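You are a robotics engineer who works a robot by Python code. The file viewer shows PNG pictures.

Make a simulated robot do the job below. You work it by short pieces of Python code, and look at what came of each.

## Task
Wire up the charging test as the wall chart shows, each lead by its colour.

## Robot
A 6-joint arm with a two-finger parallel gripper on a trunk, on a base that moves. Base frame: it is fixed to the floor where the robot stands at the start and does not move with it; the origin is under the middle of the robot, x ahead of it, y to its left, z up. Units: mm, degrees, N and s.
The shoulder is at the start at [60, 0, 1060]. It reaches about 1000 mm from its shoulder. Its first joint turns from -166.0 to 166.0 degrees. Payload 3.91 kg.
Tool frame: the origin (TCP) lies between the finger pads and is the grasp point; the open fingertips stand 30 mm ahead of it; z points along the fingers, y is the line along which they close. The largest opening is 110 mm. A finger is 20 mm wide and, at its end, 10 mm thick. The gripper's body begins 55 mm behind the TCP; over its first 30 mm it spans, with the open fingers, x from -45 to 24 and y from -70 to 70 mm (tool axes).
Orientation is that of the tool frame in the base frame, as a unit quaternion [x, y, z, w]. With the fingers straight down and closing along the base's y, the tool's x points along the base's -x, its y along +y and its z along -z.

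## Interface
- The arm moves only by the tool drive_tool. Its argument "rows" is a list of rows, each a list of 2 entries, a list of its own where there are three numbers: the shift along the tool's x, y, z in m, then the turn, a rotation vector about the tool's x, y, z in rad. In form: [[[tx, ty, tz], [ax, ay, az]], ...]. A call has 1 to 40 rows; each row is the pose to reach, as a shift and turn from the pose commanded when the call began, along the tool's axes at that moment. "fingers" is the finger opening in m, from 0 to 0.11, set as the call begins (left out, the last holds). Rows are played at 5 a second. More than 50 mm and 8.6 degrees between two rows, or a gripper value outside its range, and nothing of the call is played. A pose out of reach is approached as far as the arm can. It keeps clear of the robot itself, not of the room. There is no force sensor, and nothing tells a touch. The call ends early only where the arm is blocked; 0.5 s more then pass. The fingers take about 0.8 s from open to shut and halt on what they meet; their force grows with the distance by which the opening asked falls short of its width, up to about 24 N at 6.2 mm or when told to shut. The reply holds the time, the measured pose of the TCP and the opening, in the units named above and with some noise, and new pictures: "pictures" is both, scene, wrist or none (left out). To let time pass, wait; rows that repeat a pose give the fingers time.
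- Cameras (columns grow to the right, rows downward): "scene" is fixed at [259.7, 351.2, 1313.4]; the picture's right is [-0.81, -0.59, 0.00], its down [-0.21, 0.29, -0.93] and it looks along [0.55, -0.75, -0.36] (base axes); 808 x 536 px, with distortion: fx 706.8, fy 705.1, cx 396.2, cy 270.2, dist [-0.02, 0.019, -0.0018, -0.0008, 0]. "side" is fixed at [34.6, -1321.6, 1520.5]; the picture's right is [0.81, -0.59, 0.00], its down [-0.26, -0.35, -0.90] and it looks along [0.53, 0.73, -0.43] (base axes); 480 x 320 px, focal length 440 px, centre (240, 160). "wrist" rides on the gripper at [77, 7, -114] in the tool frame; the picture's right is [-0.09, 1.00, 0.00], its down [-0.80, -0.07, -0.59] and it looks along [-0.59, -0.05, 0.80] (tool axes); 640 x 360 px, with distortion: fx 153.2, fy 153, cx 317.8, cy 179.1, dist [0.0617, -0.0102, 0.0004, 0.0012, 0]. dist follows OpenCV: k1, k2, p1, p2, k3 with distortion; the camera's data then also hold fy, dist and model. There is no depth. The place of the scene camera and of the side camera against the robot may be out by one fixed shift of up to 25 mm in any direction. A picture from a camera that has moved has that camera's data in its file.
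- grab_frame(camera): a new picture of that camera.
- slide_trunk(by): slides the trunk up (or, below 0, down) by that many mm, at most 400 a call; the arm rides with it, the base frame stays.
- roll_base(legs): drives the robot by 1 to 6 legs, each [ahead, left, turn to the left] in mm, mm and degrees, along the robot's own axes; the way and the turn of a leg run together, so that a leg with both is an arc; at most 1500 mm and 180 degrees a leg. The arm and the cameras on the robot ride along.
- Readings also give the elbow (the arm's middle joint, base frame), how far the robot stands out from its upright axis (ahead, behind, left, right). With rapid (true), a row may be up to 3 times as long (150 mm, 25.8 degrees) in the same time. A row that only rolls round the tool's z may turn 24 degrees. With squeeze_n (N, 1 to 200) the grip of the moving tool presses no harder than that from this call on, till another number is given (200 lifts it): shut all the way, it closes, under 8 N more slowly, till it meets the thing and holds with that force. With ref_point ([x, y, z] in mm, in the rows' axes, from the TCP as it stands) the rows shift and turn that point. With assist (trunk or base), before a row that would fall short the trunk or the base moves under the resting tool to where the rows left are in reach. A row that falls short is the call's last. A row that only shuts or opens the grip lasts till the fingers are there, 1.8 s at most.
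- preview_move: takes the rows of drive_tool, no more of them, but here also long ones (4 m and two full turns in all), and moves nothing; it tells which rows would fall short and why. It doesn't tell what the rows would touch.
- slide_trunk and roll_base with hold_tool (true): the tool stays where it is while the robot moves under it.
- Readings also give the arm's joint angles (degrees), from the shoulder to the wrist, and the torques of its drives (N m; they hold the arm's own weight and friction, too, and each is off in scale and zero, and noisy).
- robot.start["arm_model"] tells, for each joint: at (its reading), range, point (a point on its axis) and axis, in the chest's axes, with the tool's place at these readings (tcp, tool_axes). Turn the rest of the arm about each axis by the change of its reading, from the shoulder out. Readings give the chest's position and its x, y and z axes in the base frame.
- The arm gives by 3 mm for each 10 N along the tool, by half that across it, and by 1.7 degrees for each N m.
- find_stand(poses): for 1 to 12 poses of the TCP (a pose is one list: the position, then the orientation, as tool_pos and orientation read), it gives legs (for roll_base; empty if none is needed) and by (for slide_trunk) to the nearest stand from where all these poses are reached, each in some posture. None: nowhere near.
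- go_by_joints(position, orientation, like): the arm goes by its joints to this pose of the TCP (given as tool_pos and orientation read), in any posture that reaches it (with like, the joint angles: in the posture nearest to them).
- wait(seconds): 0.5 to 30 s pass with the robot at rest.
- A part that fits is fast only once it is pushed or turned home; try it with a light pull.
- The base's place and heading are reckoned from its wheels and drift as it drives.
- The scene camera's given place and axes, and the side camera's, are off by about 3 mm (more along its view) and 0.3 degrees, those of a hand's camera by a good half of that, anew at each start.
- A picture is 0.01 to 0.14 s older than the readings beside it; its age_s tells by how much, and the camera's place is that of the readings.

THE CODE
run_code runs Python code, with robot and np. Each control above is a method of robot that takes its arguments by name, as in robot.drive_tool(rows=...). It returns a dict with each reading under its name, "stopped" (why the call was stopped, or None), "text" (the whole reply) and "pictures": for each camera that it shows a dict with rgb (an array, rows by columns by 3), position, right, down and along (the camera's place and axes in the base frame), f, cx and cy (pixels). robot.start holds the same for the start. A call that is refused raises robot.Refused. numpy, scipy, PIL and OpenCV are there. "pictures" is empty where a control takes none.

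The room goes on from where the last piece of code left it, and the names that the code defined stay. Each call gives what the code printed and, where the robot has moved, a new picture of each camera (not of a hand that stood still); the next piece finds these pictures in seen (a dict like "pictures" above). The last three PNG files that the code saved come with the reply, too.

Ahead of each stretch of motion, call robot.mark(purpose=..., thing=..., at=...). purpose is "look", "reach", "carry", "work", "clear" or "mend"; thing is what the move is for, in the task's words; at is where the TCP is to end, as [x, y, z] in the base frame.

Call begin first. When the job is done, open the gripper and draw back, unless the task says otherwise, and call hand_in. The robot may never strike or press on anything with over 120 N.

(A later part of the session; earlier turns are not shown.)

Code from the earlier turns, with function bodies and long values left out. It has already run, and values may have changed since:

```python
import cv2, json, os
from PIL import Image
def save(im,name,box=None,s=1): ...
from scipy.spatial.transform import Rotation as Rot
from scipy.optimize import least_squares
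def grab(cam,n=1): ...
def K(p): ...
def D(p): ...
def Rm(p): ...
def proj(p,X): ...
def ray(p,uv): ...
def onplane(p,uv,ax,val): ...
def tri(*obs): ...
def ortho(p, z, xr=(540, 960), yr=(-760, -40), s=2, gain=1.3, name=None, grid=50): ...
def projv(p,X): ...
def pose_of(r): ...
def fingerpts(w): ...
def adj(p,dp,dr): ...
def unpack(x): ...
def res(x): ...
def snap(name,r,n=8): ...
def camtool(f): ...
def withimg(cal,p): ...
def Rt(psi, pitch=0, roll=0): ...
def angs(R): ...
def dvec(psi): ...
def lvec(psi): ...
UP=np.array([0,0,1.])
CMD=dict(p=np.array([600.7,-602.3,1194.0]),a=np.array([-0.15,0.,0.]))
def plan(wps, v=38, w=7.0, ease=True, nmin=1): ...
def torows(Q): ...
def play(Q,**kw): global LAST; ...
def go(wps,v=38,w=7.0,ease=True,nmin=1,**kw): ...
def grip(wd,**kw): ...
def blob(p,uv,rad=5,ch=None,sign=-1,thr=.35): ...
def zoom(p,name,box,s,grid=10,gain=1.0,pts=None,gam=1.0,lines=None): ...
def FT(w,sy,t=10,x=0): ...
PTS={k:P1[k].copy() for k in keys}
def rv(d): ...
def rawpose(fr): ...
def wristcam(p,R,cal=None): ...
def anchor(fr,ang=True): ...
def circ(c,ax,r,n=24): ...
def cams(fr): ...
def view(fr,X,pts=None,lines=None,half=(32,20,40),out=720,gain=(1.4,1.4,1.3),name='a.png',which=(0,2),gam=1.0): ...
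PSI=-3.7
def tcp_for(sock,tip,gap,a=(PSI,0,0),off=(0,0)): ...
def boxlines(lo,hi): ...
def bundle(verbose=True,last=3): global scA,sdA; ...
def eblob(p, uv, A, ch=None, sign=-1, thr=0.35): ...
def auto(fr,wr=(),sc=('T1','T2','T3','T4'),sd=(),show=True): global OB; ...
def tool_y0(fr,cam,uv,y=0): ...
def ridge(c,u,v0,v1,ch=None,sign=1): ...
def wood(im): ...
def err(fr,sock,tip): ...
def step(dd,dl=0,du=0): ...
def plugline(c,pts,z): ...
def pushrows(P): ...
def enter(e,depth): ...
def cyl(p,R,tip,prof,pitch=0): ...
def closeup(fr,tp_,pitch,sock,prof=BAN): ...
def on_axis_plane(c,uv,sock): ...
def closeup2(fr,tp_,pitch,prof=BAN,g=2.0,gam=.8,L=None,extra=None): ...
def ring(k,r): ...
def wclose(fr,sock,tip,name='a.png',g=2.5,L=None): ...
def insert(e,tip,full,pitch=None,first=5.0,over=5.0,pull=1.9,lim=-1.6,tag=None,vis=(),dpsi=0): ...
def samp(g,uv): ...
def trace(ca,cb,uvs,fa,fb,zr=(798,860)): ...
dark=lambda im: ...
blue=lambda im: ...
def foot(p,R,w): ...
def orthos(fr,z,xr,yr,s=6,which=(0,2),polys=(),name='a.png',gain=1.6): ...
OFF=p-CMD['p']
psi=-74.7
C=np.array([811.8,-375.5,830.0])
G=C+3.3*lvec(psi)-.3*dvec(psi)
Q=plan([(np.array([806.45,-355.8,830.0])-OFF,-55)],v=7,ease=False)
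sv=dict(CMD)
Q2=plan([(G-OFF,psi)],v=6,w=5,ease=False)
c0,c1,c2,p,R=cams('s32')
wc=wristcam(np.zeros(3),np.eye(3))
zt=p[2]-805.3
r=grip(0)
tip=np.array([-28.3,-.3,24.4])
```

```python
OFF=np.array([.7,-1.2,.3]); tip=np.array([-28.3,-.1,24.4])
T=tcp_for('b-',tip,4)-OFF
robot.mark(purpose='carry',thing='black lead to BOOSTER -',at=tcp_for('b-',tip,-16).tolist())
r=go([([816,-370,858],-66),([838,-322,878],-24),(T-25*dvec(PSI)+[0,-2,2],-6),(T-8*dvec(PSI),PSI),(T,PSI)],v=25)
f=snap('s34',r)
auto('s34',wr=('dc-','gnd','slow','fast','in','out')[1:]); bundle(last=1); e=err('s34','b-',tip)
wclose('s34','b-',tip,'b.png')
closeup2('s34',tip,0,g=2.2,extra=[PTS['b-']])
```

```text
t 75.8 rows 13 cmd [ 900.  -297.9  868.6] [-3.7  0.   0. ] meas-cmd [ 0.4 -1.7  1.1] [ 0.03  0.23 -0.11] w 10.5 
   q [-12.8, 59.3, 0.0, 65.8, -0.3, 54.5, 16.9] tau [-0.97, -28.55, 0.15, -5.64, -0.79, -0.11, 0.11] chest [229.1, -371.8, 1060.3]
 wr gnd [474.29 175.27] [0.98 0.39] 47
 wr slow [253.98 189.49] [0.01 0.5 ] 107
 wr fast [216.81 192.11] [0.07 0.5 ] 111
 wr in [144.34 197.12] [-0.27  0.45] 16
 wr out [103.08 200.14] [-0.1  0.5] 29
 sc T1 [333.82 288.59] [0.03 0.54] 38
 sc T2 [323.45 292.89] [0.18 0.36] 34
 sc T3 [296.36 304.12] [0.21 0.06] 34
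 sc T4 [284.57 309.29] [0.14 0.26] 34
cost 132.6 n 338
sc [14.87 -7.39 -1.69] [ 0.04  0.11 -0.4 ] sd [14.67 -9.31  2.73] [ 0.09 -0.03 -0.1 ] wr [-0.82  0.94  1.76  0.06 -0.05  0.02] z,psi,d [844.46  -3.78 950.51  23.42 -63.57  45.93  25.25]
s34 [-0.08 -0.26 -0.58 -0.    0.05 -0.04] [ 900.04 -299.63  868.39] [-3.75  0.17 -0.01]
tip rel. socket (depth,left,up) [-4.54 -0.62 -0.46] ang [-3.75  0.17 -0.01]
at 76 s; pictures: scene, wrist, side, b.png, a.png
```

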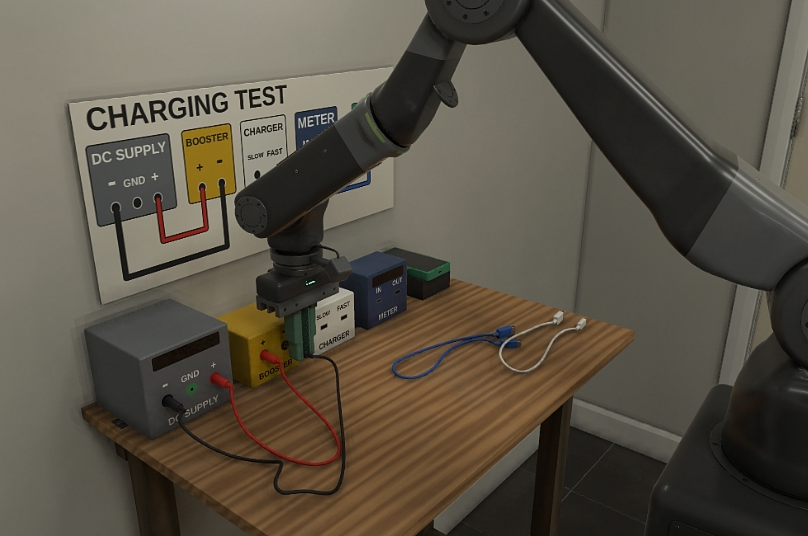

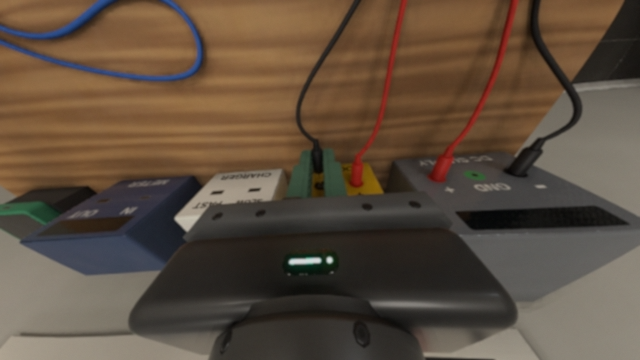

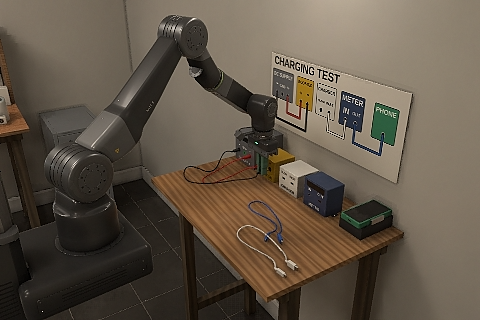

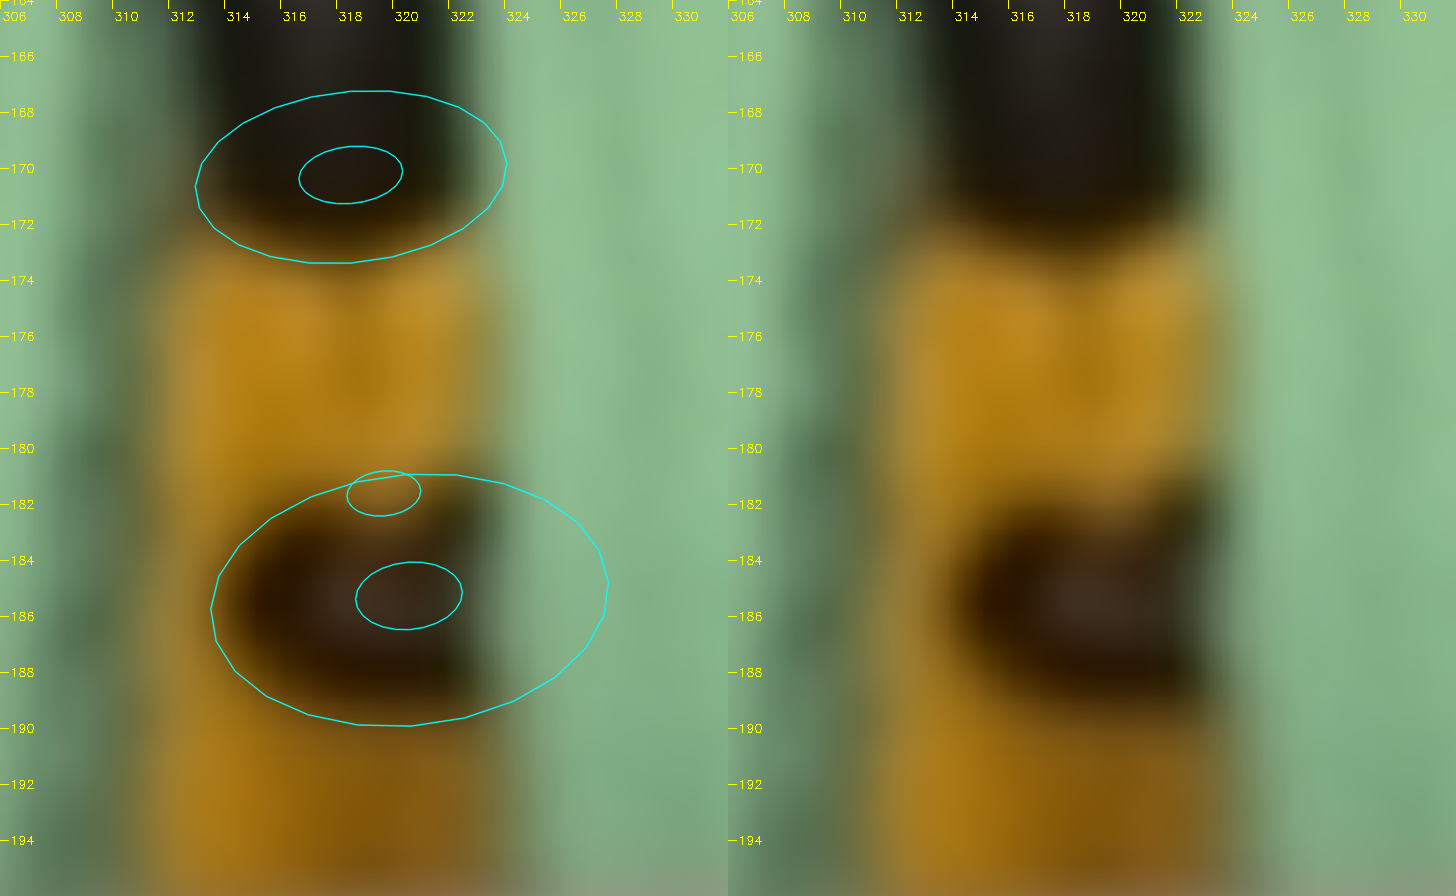

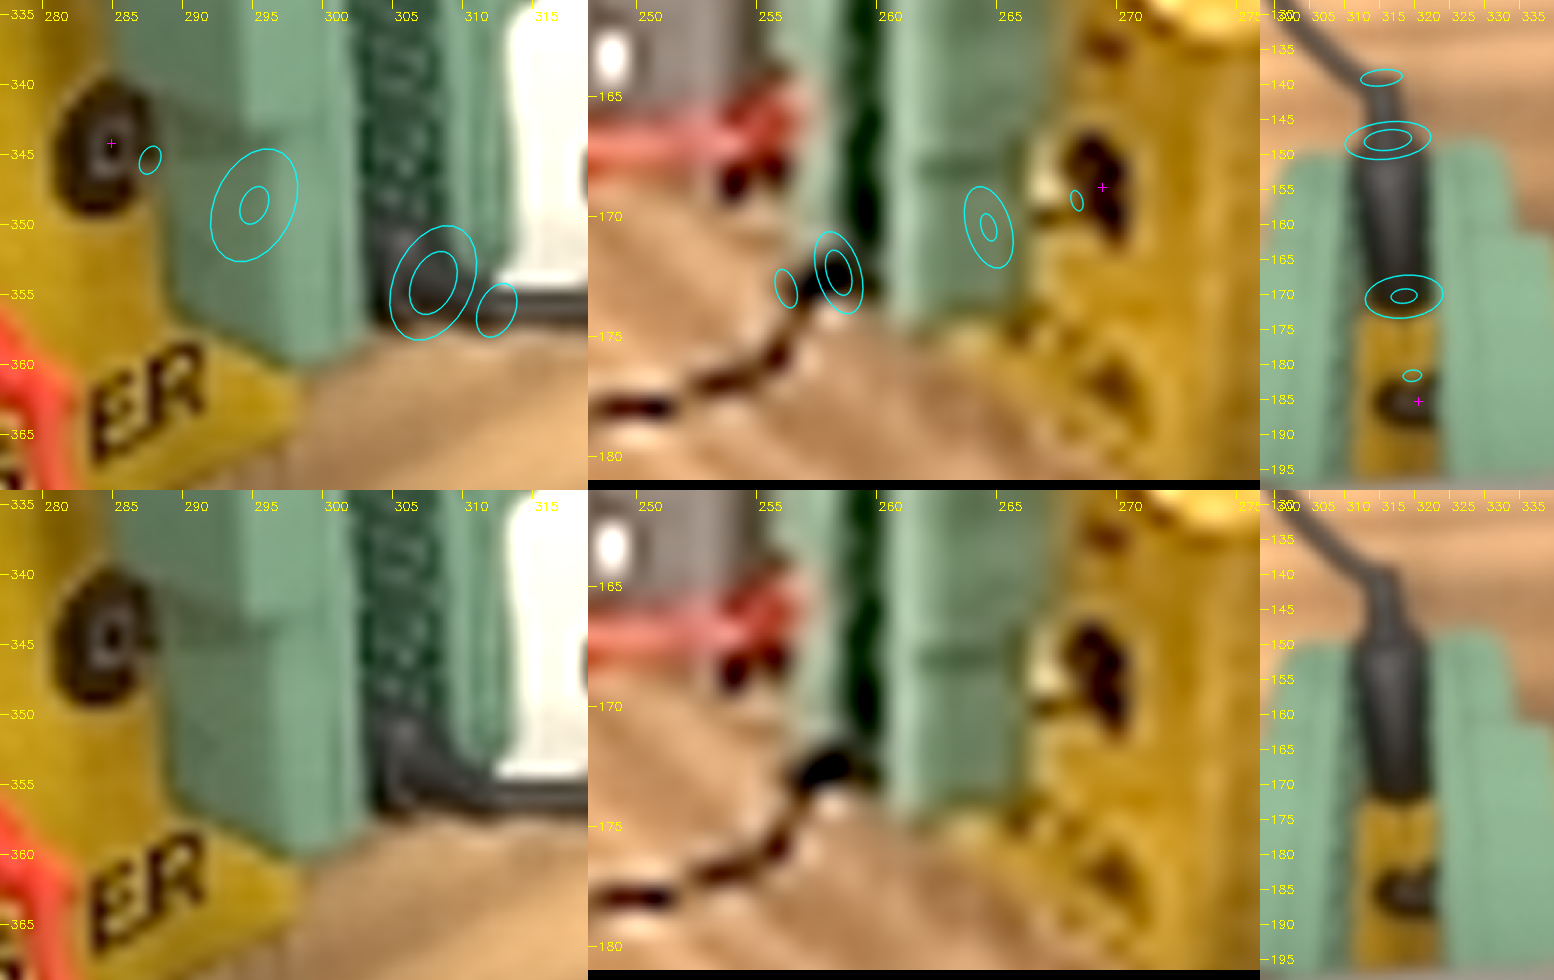

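```python
robot.mark(purpose='work',thing='black plug into BOOSTER -',at=tcp_for('b-',tip,-16).tolist())
P,ok=insert(e,tip,16,pitch=.5)
f=snap('s35',LAST); auto('s35',wr=('gnd','slow','fast'),show=False); bundle(last=1); e=err('s35','b-',tip)
if ok and e[0]>15.0:
    play([P(17.5),P(e[0]-1.8)])
    f=snap('s36',LAST); auto('s36',wr=('gnd','slow','fast'),show=False); bundle(last=1); e=err('s36','b-',tip)
    fr='s36'
else: fr='s35'
closeup2(fr,tip,0,g=2.2,extra=[PTS['b-']+step(-x) for x in (0,26,35)])
c0,c1,c2,p,R=cams(fr)
zoom(c0,'b.png',(480,300,600,380),12,5,1.2)
zoom(c1,'c.png',(230,218,305,282),18,5,1.2)
```

```text
t 77.0 rows 5 cmd [ 909.3 -297.9  868.8] [-3.7  0.5  0. ] meas-cmd [-0.1 -0.4  2.1] [-0.2  -0.27  0.01] w 10.5 
   q [-12.7, 60.1, 0.0, 63.7, -0.2, 55.9, 16.8] tau [-0.52, -27.71, 0.32, -6.73, -0.95, -0.59, 0.06] chest [228.7, -371.9, 1060.3]
t 78.4 rows 6 cmd [ 925.3 -298.9  868.8] [-3.7  0.5  0. ] meas-cmd [-6.1 -0.1  1.2] [-0.31 -0.95 -0.25] w 10.5 
   q [-12.3, 61.8, 0.0, 60.0, 0.0, 58.8, 16.3] tau [2.22, -29.76, 0.25, -12.27, -2.16, -3.57, -0.03] chest [228.5, -372.5, 1060.1]
cost 135.0 n 345
sc [14.94 -7.38 -1.73] [ 0.04  0.11 -0.41] sd [14.75 -9.29  2.72] [ 0.09 -0.03 -0.1 ] wr [-0.82  0.95  1.77  0.07 -0.05  0.02] z,psi,d [844.47  -3.78 950.48  23.42 -63.56  45.93  25.25]
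s35 [ 0.19 -0.54 -0.08 -0.07  0.05  0.05] [ 919.8  -299.96  869.9 ] [-3.86 -0.58 -0.1 ]
tip rel. socket (depth,left,up) [14.92  0.22  0.67] ang [-3.86 -0.58 -0.1 ]
at 78 s; pictures: scene, wrist, side, a.png, b.png, c.png
```

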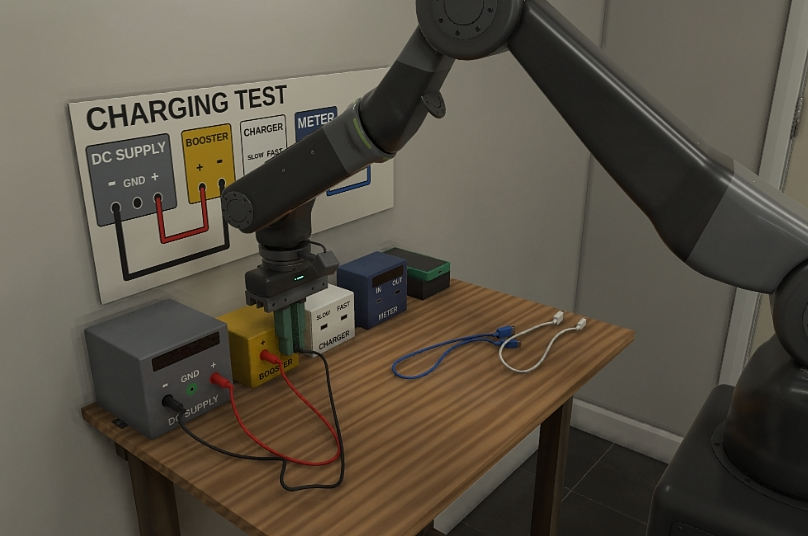

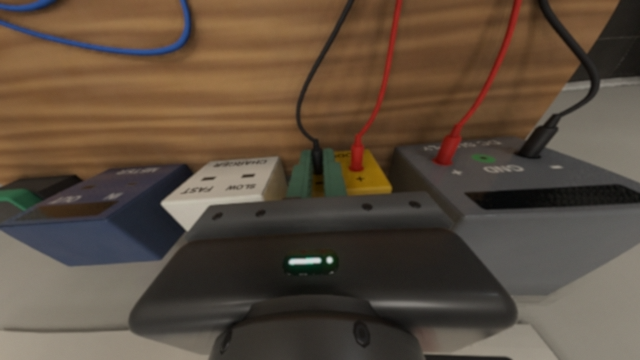

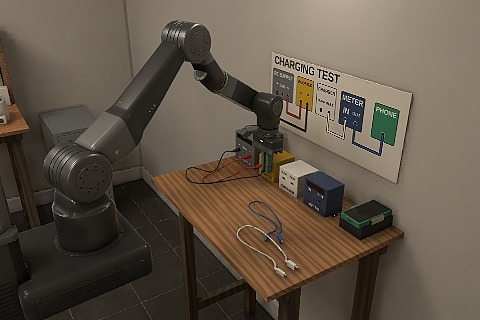

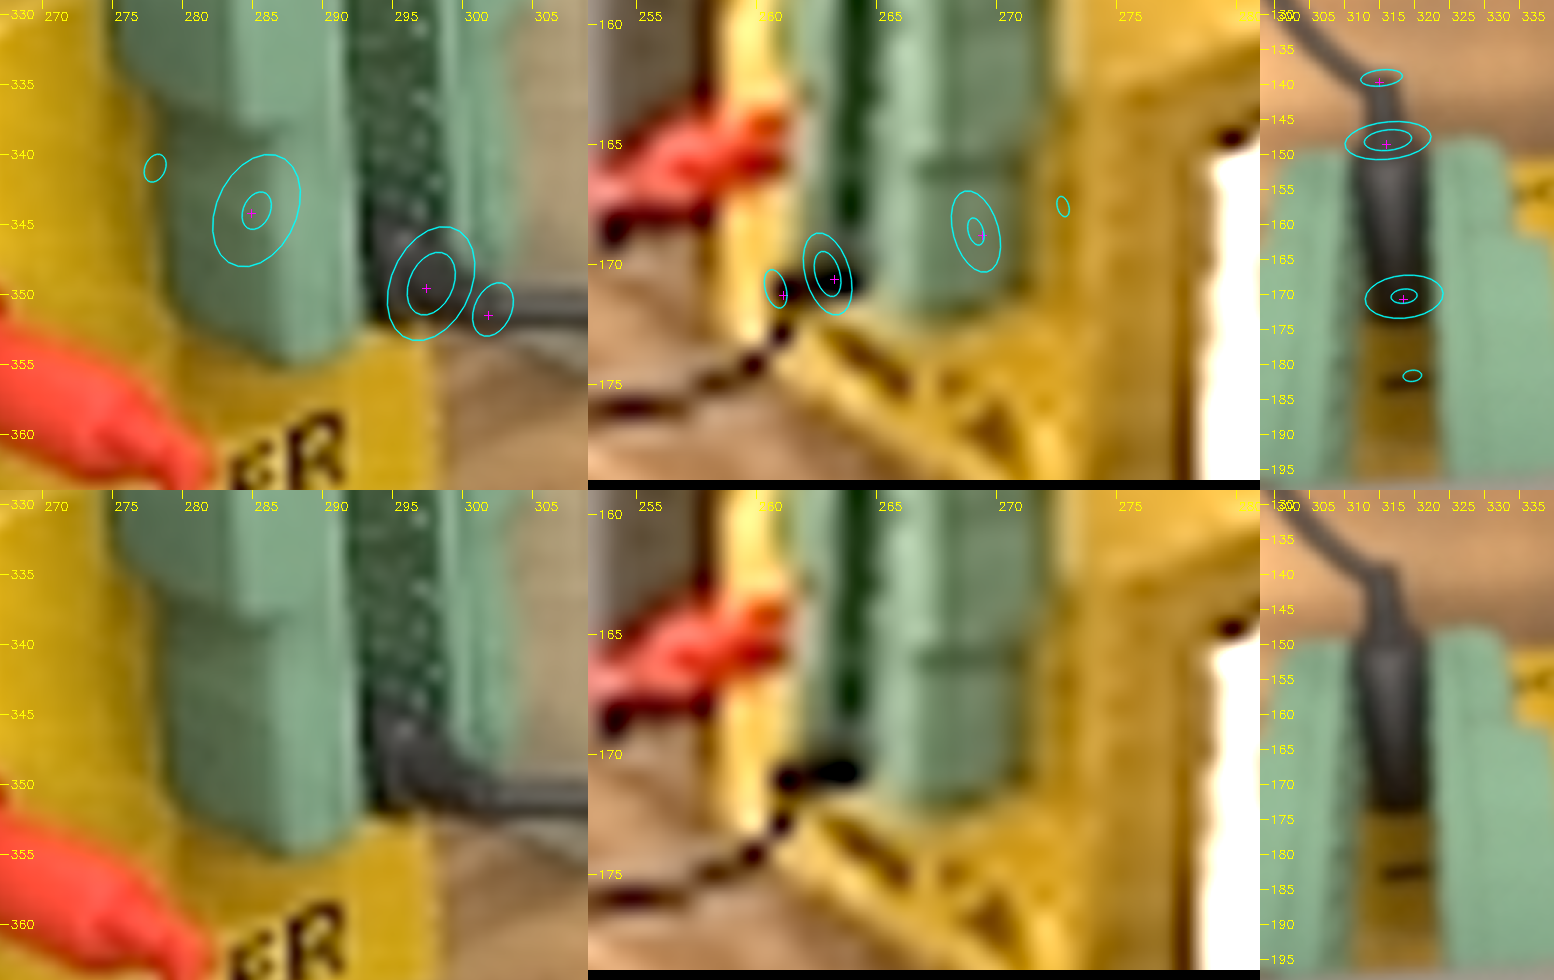

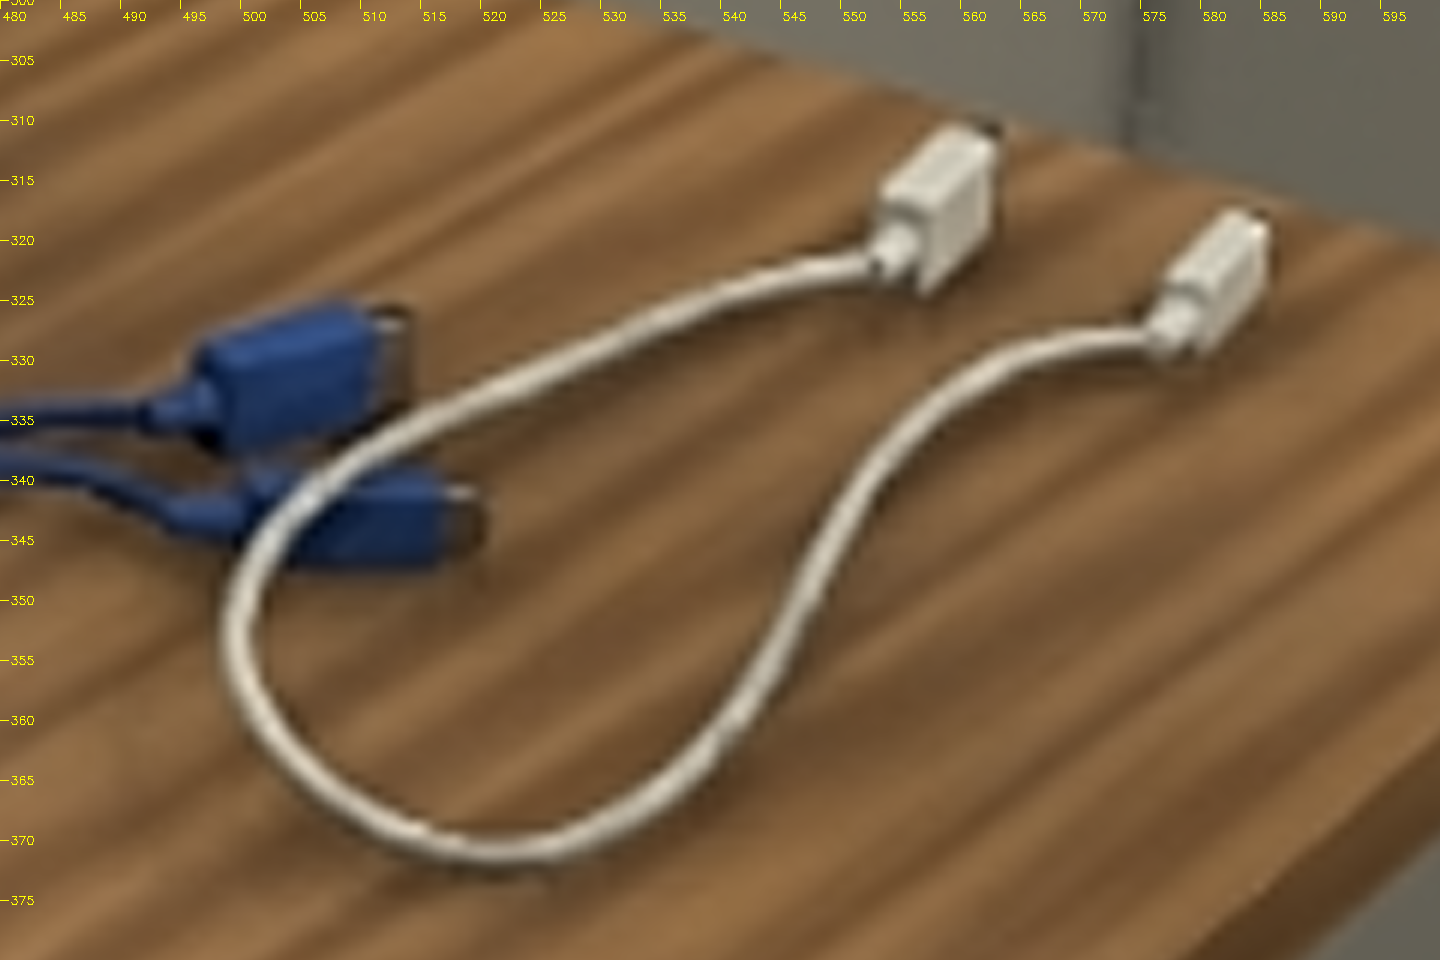

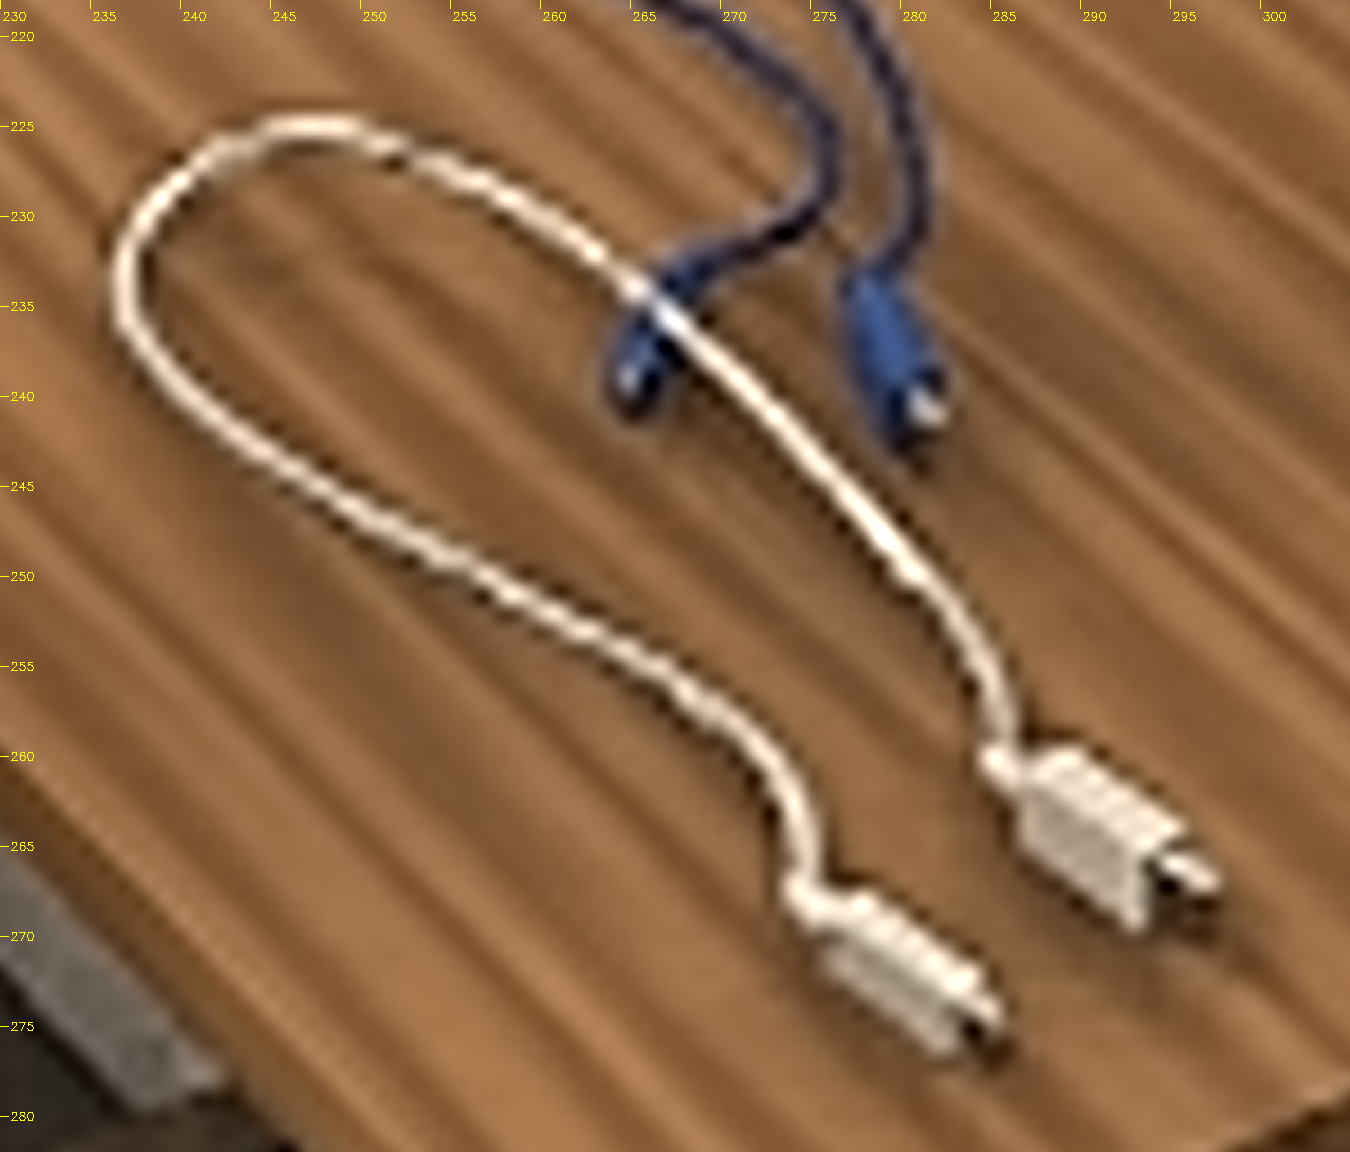

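```python
q=P(19); q[2]-=1.0; q2=P(21.5); q2[2]-=1.0
play([q,q2])
f=snap('s36',LAST); auto('s36',wr=('gnd','slow','fast'),show=False); bundle(last=1); e=err('s36','b-',tip)
q=P(17); q[2]-=.8; q2=P(e[0]-1.8); q2[2]-=.8
play([q,q2])
f=snap('s37',LAST); auto('s37',wr=('gnd','slow','fast'),show=False); bundle(last=1); e=err('s37','b-',tip)
```

```text
t 79.1 rows 2 cmd [ 925.8 -299.   867.8] [-3.7  0.5  0. ] meas-cmd [-6.3 -0.1  1.7] [-0.09 -1.07 -0.25] w 10.6 
   q [-12.2, 61.9, 0.0, 59.9, 0.0, 58.8, 16.2] tau [2.4, -29.39, -0.26, -11.96, -2.01, -3.65, -0.04] chest [228.5, -372.4, 1060.1]
cost 138.6 n 352
sc [15.03 -7.38 -1.76] [ 0.04  0.11 -0.41] sd [14.82 -9.25  2.69] [ 0.09 -0.03 -0.09] wr [-0.81  0.96  1.79  0.07 -0.05  0.02] z,psi,d [844.47  -3.78 950.46  23.44 -63.56  45.93  25.24]
s36 [ 0.12 -0.82 -0.14  0.04 -0.02  0.09] [ 920.02 -300.36  869.38] [-3.73 -0.56  0.03]
tip rel. socket (depth,left,up) [15.19 -0.07  0.16] ang [-3.73 -0.56  0.03]
t 79.6 rows 2 cmd [ 917.7 -298.4  868. ] [-3.7  0.5  0. ] meas-cmd [ 2.4 -1.   0.6] [-0.08 -0.26 -0.22] w 10.5 
   q [-12.4, 61.2, 0.0, 61.3, -0.2, 57.1, 16.4] tau [-0.48, -27.2, 0.44, -5.05, -0.72, 0.19, 0.02] chest [230.3, -372.3, 1059.9]
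cost 142.3 n 359
sc [15.03 -7.39 -1.74] [ 0.04  0.11 -0.41] sd [14.87 -9.3   2.7 ] [ 0.09 -0.03 -0.09] wr [-0.81  0.96  1.78  0.07 -0.05  0.02] z,psi,d [844.46  -3.77 950.45  23.45 -63.57  45.93  25.24]
s37 [-0.57 -0.37  0.62  0.01  0.09 -0.02] [ 919.78 -299.95  869.12] [-3.8   0.17 -0.01]
tip rel. socket (depth,left,up) [15.22  0.25  0.27] ang [-3.8   0.17 -0.01]
at 80 s; pictures: scene, wrist, side
```

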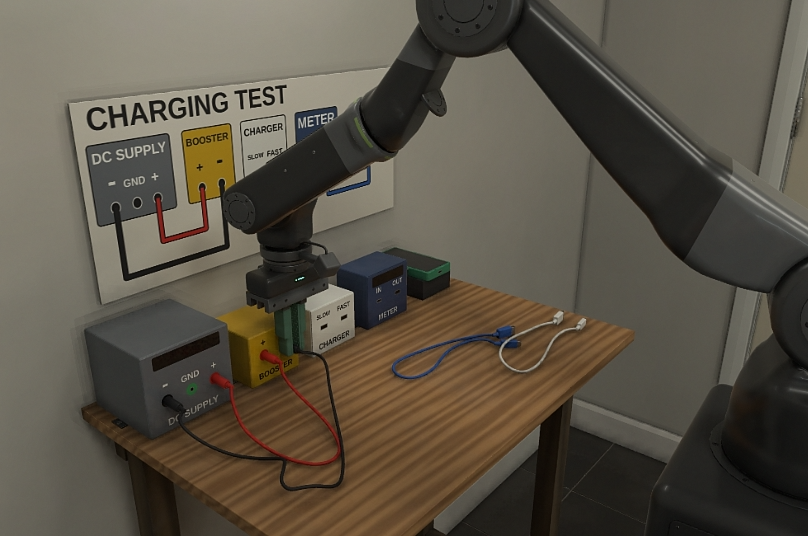

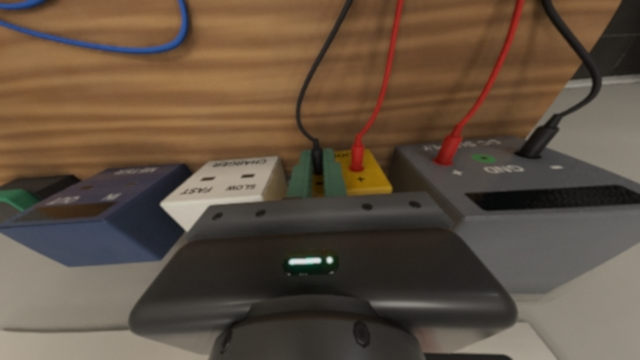

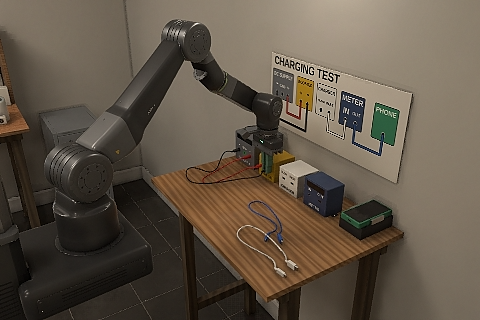

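```python
def Rp(psi,pitch=0,roll=0): # plug axes: x forward, y left, z up
    return (Rot.from_euler('z',psi,degrees=True)*Rot.from_euler('y',-pitch,degrees=True)*Rot.from_euler('x',roll,degrees=True)).as_matrix()
w22=cams('s22')[2]; scN,sdN=cams('s35')[:2]
obsW={'A':[(w22,(-1,-1,1),(140,134)),(w22,(-1,1,1),(150.6,134.8)),(w22,(1,-1,1),(142.8,154.6)),(w22,(1,1,1),(153.1,157.9)),(w22,(-1,1,-1),(163.5,133.1)),(w22,(1,1,-1),(165,151.5)),
          (scN,(-1,1,1),(553,315.7)),(scN,(-1,-1,1),(557.2,316.8)),(scN,(-1,-1,-1),(557,324.7)),(scN,(1,-1,1),(563,311.2)),(scN,(1,1,1),(558.8,310.2)),(scN,(1,-1,-1),(562.6,318.7)),
          (sdN,(1,-1,-1),(293.2,269.8)),(sdN,(1,1,1),(295.7,264)),(sdN,(-1,1,1),(289.5,259.4)),(sdN,(-1,-1,-1),(286.5,265))],
      'C':[(w22,(-1,-1,1),(87.3,112.9)),(w22,(-1,1,1),(97.3,115.6)),(w22,(1,-1,1),(94.4,137.3)),(w22,(1,1,1),(103.5,140.3)),(w22,(-1,1,-1),(111,114.4)),(w22,(1,1,-1),(116,135.6)),
          (scN,(-1,1,1),(576.9,323.2)),(scN,(-1,-1,1),(580.6,324.3)),(scN,(-1,-1,-1),(580.3,330)),(scN,(1,-1,1),(585.9,318.2)),(scN,(1,1,1),(582.4,317.2)),(scN,(1,-1,-1),(585.6,323.7)),
          (sdN,(1,-1,-1),(282.3,276.7)),(sdN,(1,1,1),(284.5,272.2)),(sdN,(-1,1,1),(278,267.5)),(sdN,(-1,-1,-1),(275.7,272))]}
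FIT={}
for k,ob in obsW.items():
    def rs(x):
        return np.concatenate([projv(c,x[:3]+Rp(*x[3:6])@(np.array(s)*x[6:9]/2))[0]-uv for c,s,uv in ob])
    s=least_squares(rs,np.r_[PTS['wh'+k],-78,0,0,26,9,16]); FIT[k]=s.x; print(k,s.x.round(1),np.sqrt(np.mean(s.fun**2)).round(2))
for k in ('slow','fast'):
    c=cams('s2')[2]
    pts={'slow':[(93,185),(100.5,181.7),(118.5,188.3),(111.5,192)],'fast':[(26.5,160),(37,157),(58.5,165.3),(49,168.7)]}[k]
    d=dvec(PSI); X=[]
    for uv in pts:
        v=ray(c,uv); Y=c['position']+v*((PTS[k]-c['position'])@d)/(v@d); X.append([(Y-PTS[k])@lvec(PSI),Y[2]-PTS[k][2]])
    print(k,np.round(X,1).tolist())
def front(c,k,s=20,h=(14,8),gain=1.8):
    yy,zz=np.meshgrid(np.arange(h[0],-h[0],-1/s),np.arange(h[1],-h[1],-1/s))
    X=PTS[k]+yy.reshape(-1,1)*lvec(PSI)+zz.reshape(-1,1)*UP
    uv=projv(c,X).reshape(*yy.shape,2).astype(np.float32)
    o=np.ascontiguousarray(np.clip(cv2.remap(c['f32'],uv[...,0],uv[...,1],cv2.INTER_CUBIC)*gain,0,255).astype(np.uint8))
    for y in range(-12,13,2):
        for z in range(-6,7,2): cv2.circle(o,(int((h[0]-y)*s),int((h[1]-z)*s)),2 if y==z==0 else 1,(255,255,0),-1)
    return o
w23=cams('s23')[2]
Image.fromarray(np.vstack([np.hstack([front(cams('s27')[2],'fast',gain=1.2),front(cams('s0')[0],'fast',gain=1.2),front(cams('s0')[0],'ph')]),np.hstack([front(w23,'in'),front(w23,'out'),front(cams('s0')[0],'out')])])).save('a.png')
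```

```text
A [ 681.3 -691.8  807.3  -86.5    2.1   -0.1   24.6    7.9   14.6] 0.54
C [ 641.2 -696.1  805.3  -87.     2.1   -0.4   24.6    6.5   11.2] 0.36
slow [[-7.2, 2.9], [-6.7, -3.1], [7.3, -3.2], [6.9, 3.1]]
fast [[-7.4, 3.1], [-6.8, -3.2], [7.1, -3.4], [6.8, 3.0]]
at 80 s; pictures: a.png
```

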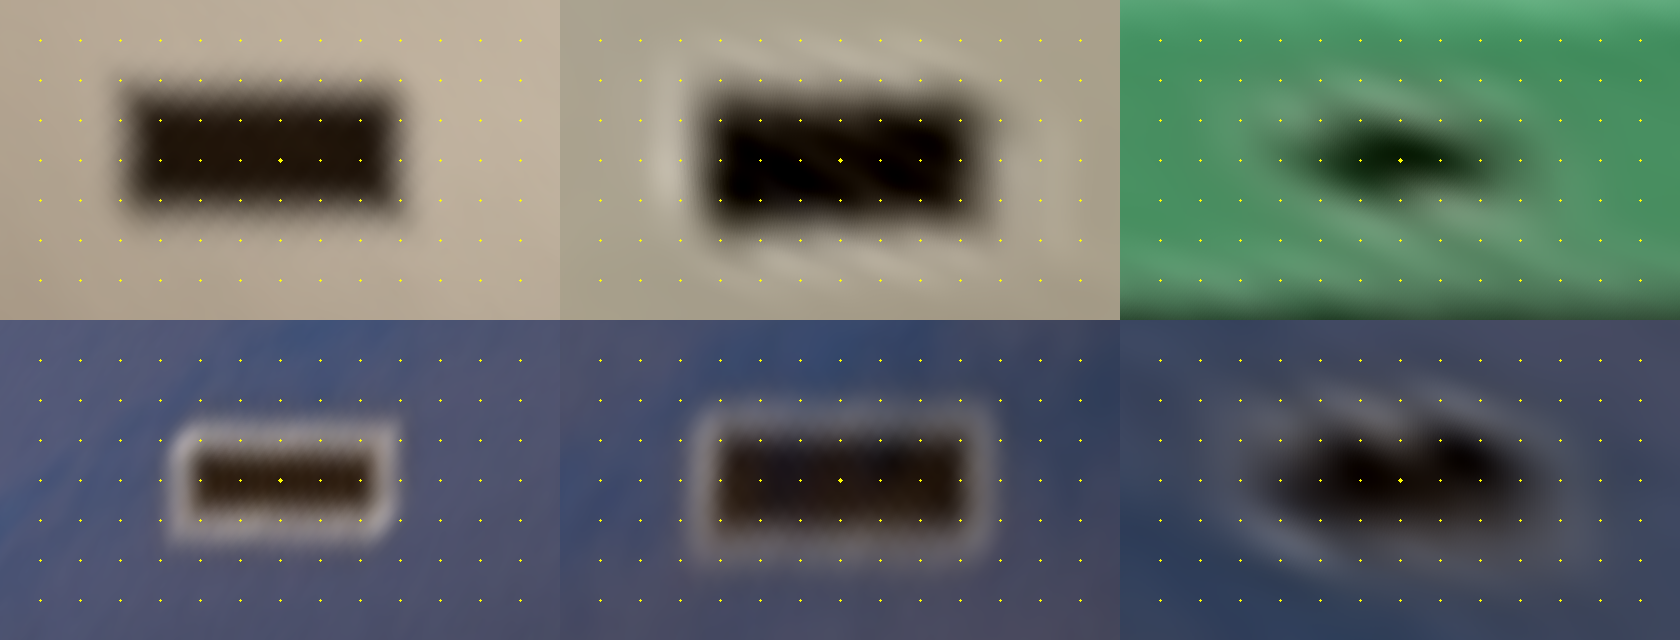

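```python
robot.mark(purpose='clear',thing='black plug in BOOSTER -',at=[905,-300,900])
r=grip(27)
psi=-86.5; CA=np.array([681.3,-691.8,807.3])
G=CA-6.8*lvec(psi); G[2]=851
OFF=np.array([.5,-1,.3])
robot.mark(purpose='reach',thing='white lead, USB-A plug',at=G.tolist())
r=go([(CMD['p']+step(-8,0,28),(PSI,0,0)),([850,-400,915],-22),([700,-650,895],-78),(G+[0,0,14]-OFF,psi),(G-OFF,psi)],v=36)
f=snap('s38',r); auto('s38',wr=(),sc=('T1','T2','T3','T4')); bundle(last=1)
c0,c1,c2,p,R=cams('s38')
def usb(C,Rq,kind):
    # C: body centre; plug axes x forward, y wide, z thin
    L,W,T,l,w,t=(26,16,8.5,10,12,4.5) if kind=='A' else (26,12,7,7,8.3,2.6)
    return [C+s@Rq.T for s in boxlines((-L/2,-W/2,-T/2),(L/2,W/2,T/2))+boxlines((L/2,-w/2,-t/2),(L/2+l,w/2,t/2))+[np.array([[-L/2,0,0],[-L/2-9,0,0]])]]
LL=usb(CA,Rp(psi,0,90),'A')+usb(np.array([641.2,-696.1,805.3]),Rp(-87,0,90),'C')
view('s38',CA-15*lvec(psi),lines=LL,half=(30,20,40),gain=(1.2,1.2,1.1))
view('s38',PTS['b-']-18*dvec(PSI),pts=[PTS[k]+step(-x) for x in(0,26,35) for k in('b-','b+')],half=(24,14,30),gain=(2.2,1.4,1.8),name='b.png',which=(0,1))
```

```text
t 80.4 rows 1 cmd [ 917.7 -298.4  868. ] [-3.7  0.5  0. ] meas-cmd [ 0.5 -2.  -0.3] [-0.08 -0.26 -0.22] w 26.8 
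   q [-12.4, 61.1, 0.0, 61.8, -0.2, 56.7, 16.5] tau [-0.86, -28.46, -0.1, -6.13, -0.7, 0.09, -0.01] chest [230.3, -372.4, 1059.8]
t 85.0 rows 17 cmd [ 674.  -691.2  850.7] [-86.5   0.    0. ] meas-cmd [ 0.2 -1.   0. ] [-0.26 -0.17 -0.16] w 26.8 
   q [32.3, 51.6, 0.0, 89.0, 0.1, 39.4, 54.4] tau [-1.0, -24.23, 0.32, -3.75, -0.54, -0.22, 0.08] chest [229.3, -373.5, 1060.0]
 sc T1 [591.1  269.24] [-0.09  0.4 ] 24
 sc T2 [578.74 266.36] [0.37 0.05] 25
 sc T3 [548.37 260.57] [0.33 0.25] 27
 sc T4 [535.86 257.84] [-0.12 -0.1 ] 34
cost 146.4 n 363
sc [15.09 -7.44 -1.67] [ 0.04  0.12 -0.4 ] sd [15.   -9.31  2.82] [ 0.09 -0.02 -0.09] wr [-0.84  0.96  1.79  0.08 -0.04  0.02] z,psi,d [844.44  -3.77 950.45  23.43 -63.56  45.93  25.24]
s38 [-0.14  0.02 -0.15 -0.   -0.04 -0.01] [ 673.61 -693.01  850.11] [-86.69  -0.14   0.11]
  cam 0 box (536, 289, 596, 349) s 12 xoff 0
  cam 2 box (271, 112, 351, 192) s 9 xoff 720
  cam 0 box (269, 323, 317, 371) s 15 xoff 0
  cam 1 box (251, 156, 279, 184) s 25 xoff 720
at 85 s; pictures: scene, wrist, side, a.png, b.png
```

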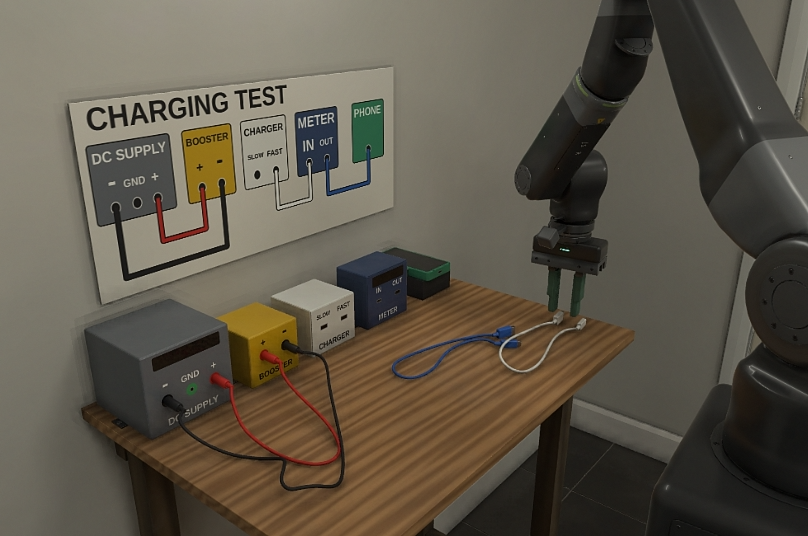

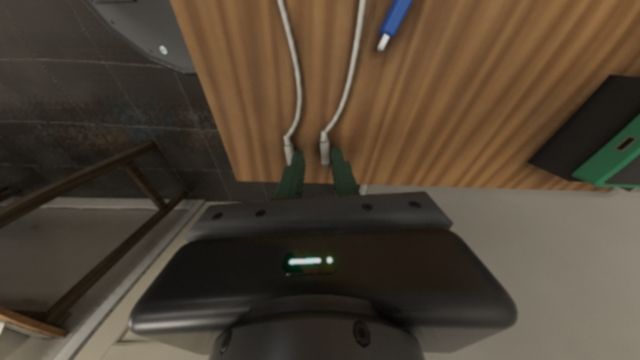

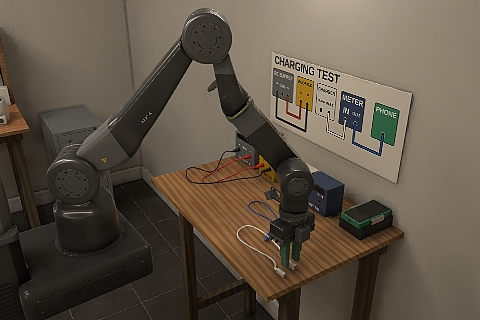

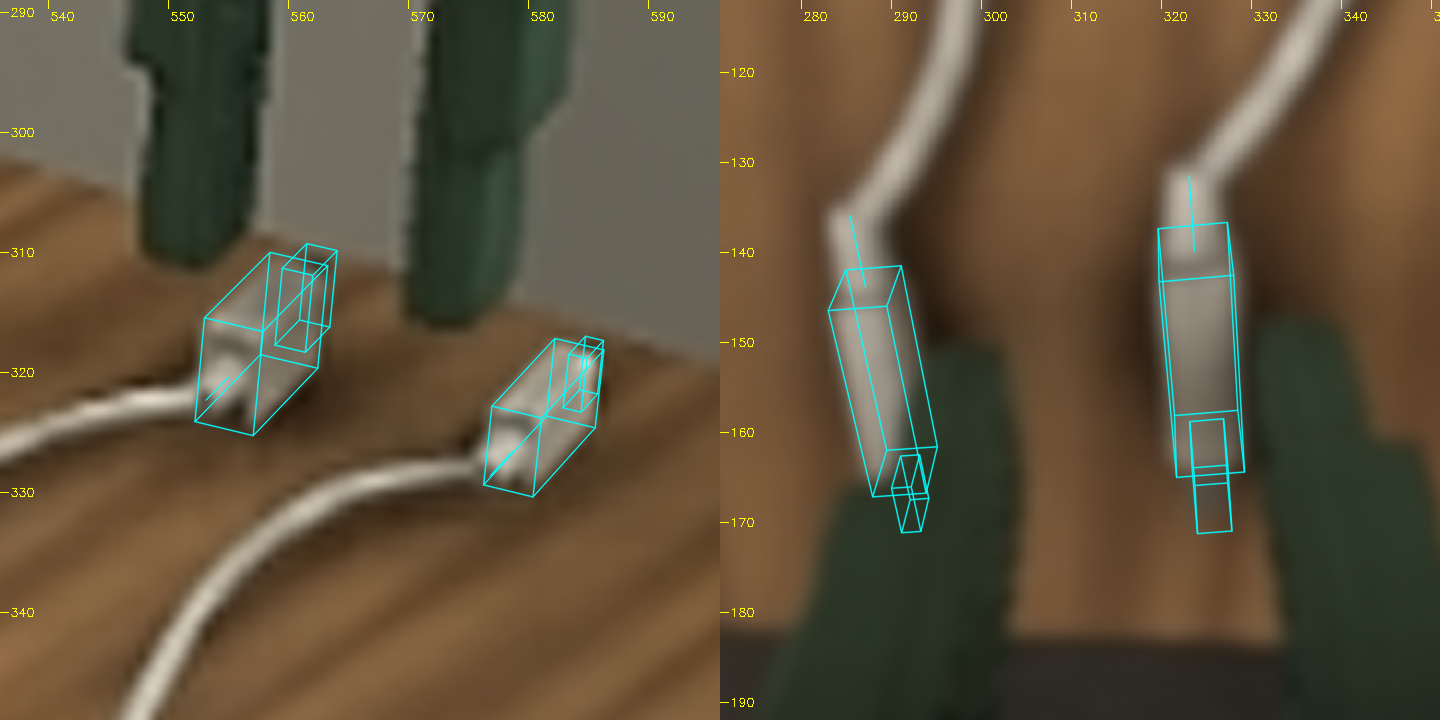

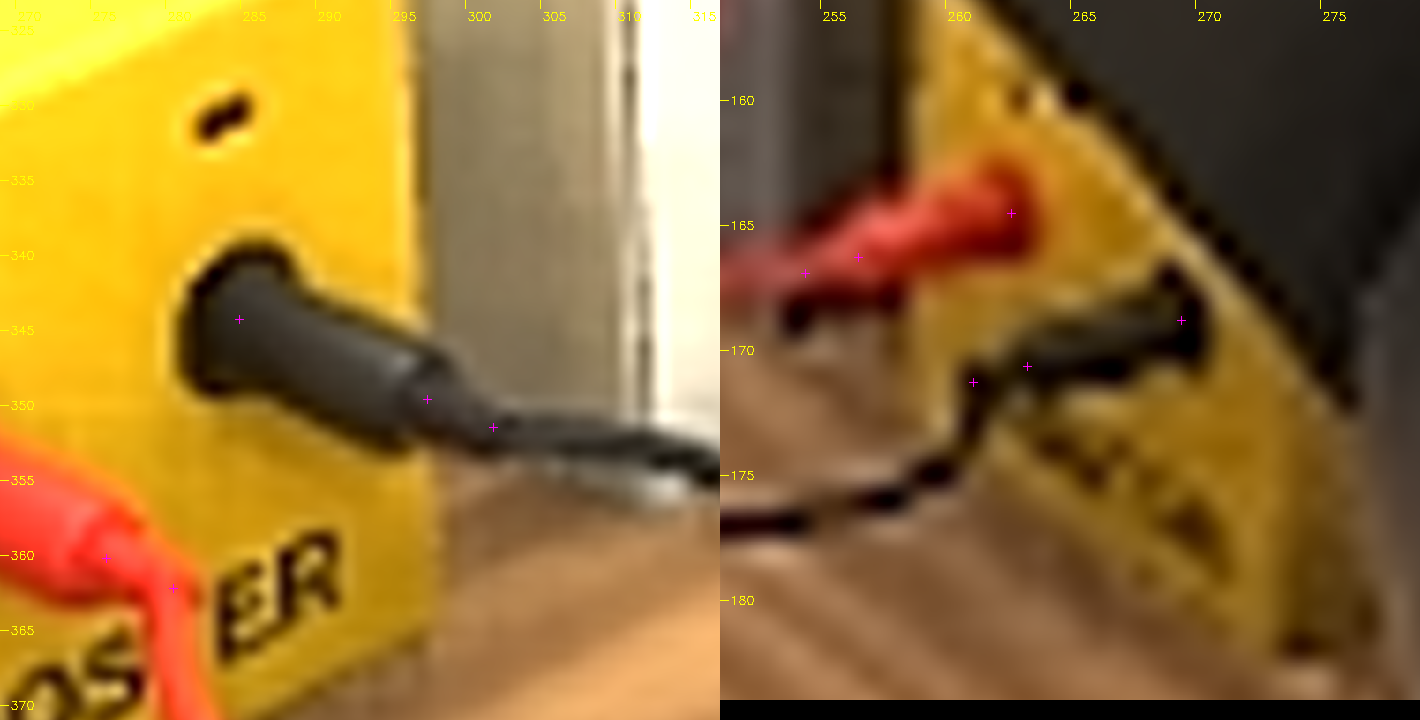

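```python
OFF=p-CMD['p']; print(OFF)
b=np.array([674,-692.2,842.0])-OFF
robot.mark(purpose='work',thing='white USB-A plug, tipped flat',at=(b+OFF-16*lvec(psi)).tolist())
r=pushrows([b+[0,0,4],b]+[b-d*lvec(psi)+[0,0,dz] for d,dz in((3,0),(6.5,0),(10,0),(13.5,0),(17,0))])
f=snap('s39',r); auto('s39',wr=(),sc=('T1','T2','T3','T4'),show=False); bundle(last=1)
c0,c1,c2,p,R=cams('s39')
view('s39',CA-15*lvec(psi),half=(24,16,35),gain=(1.3,1.3,1.3),which=(0,1,2),out=490)
```

```text
[-0.40148454 -1.79964744 -0.58523611]
t 86.7 rows 7 cmd [ 657.4 -691.4  842.6] [-86.5   0.    0. ] meas-cmd [0.1 0.4 0.3] [-0.26 -0.08 -0.08] w 26.8 
   q [33.3, 51.5, 0.0, 91.4, 0.1, 37.1, 53.4] tau [-0.75, -23.65, -0.45, -3.28, -0.54, -0.1, 0.01] chest [229.3, -373.5, 1060.0]
cost 148.5 n 367
sc [15.09 -7.41 -1.66] [ 0.04  0.13 -0.4 ] sd [15.   -9.32  2.86] [ 0.09 -0.02 -0.09] wr [-0.83  0.96  1.79  0.08 -0.04  0.02] z,psi,d [844.44  -3.77 950.45  23.43 -63.56  45.94  25.23]
s39 [ 0.05  0.05 -0.11 -0.    0.   -0.  ] [ 657.3  -692.08  842.88] [-86.65  -0.2    0.15]
  cam 0 box (542, 295, 590, 343) s 10 xoff 0
  cam 1 box (271, 250, 303, 282) s 15 xoff 480
  cam 2 box (290, 120, 360, 190) s 7 xoff 960
at 87 s; pictures: scene, wrist, side, a.png
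```

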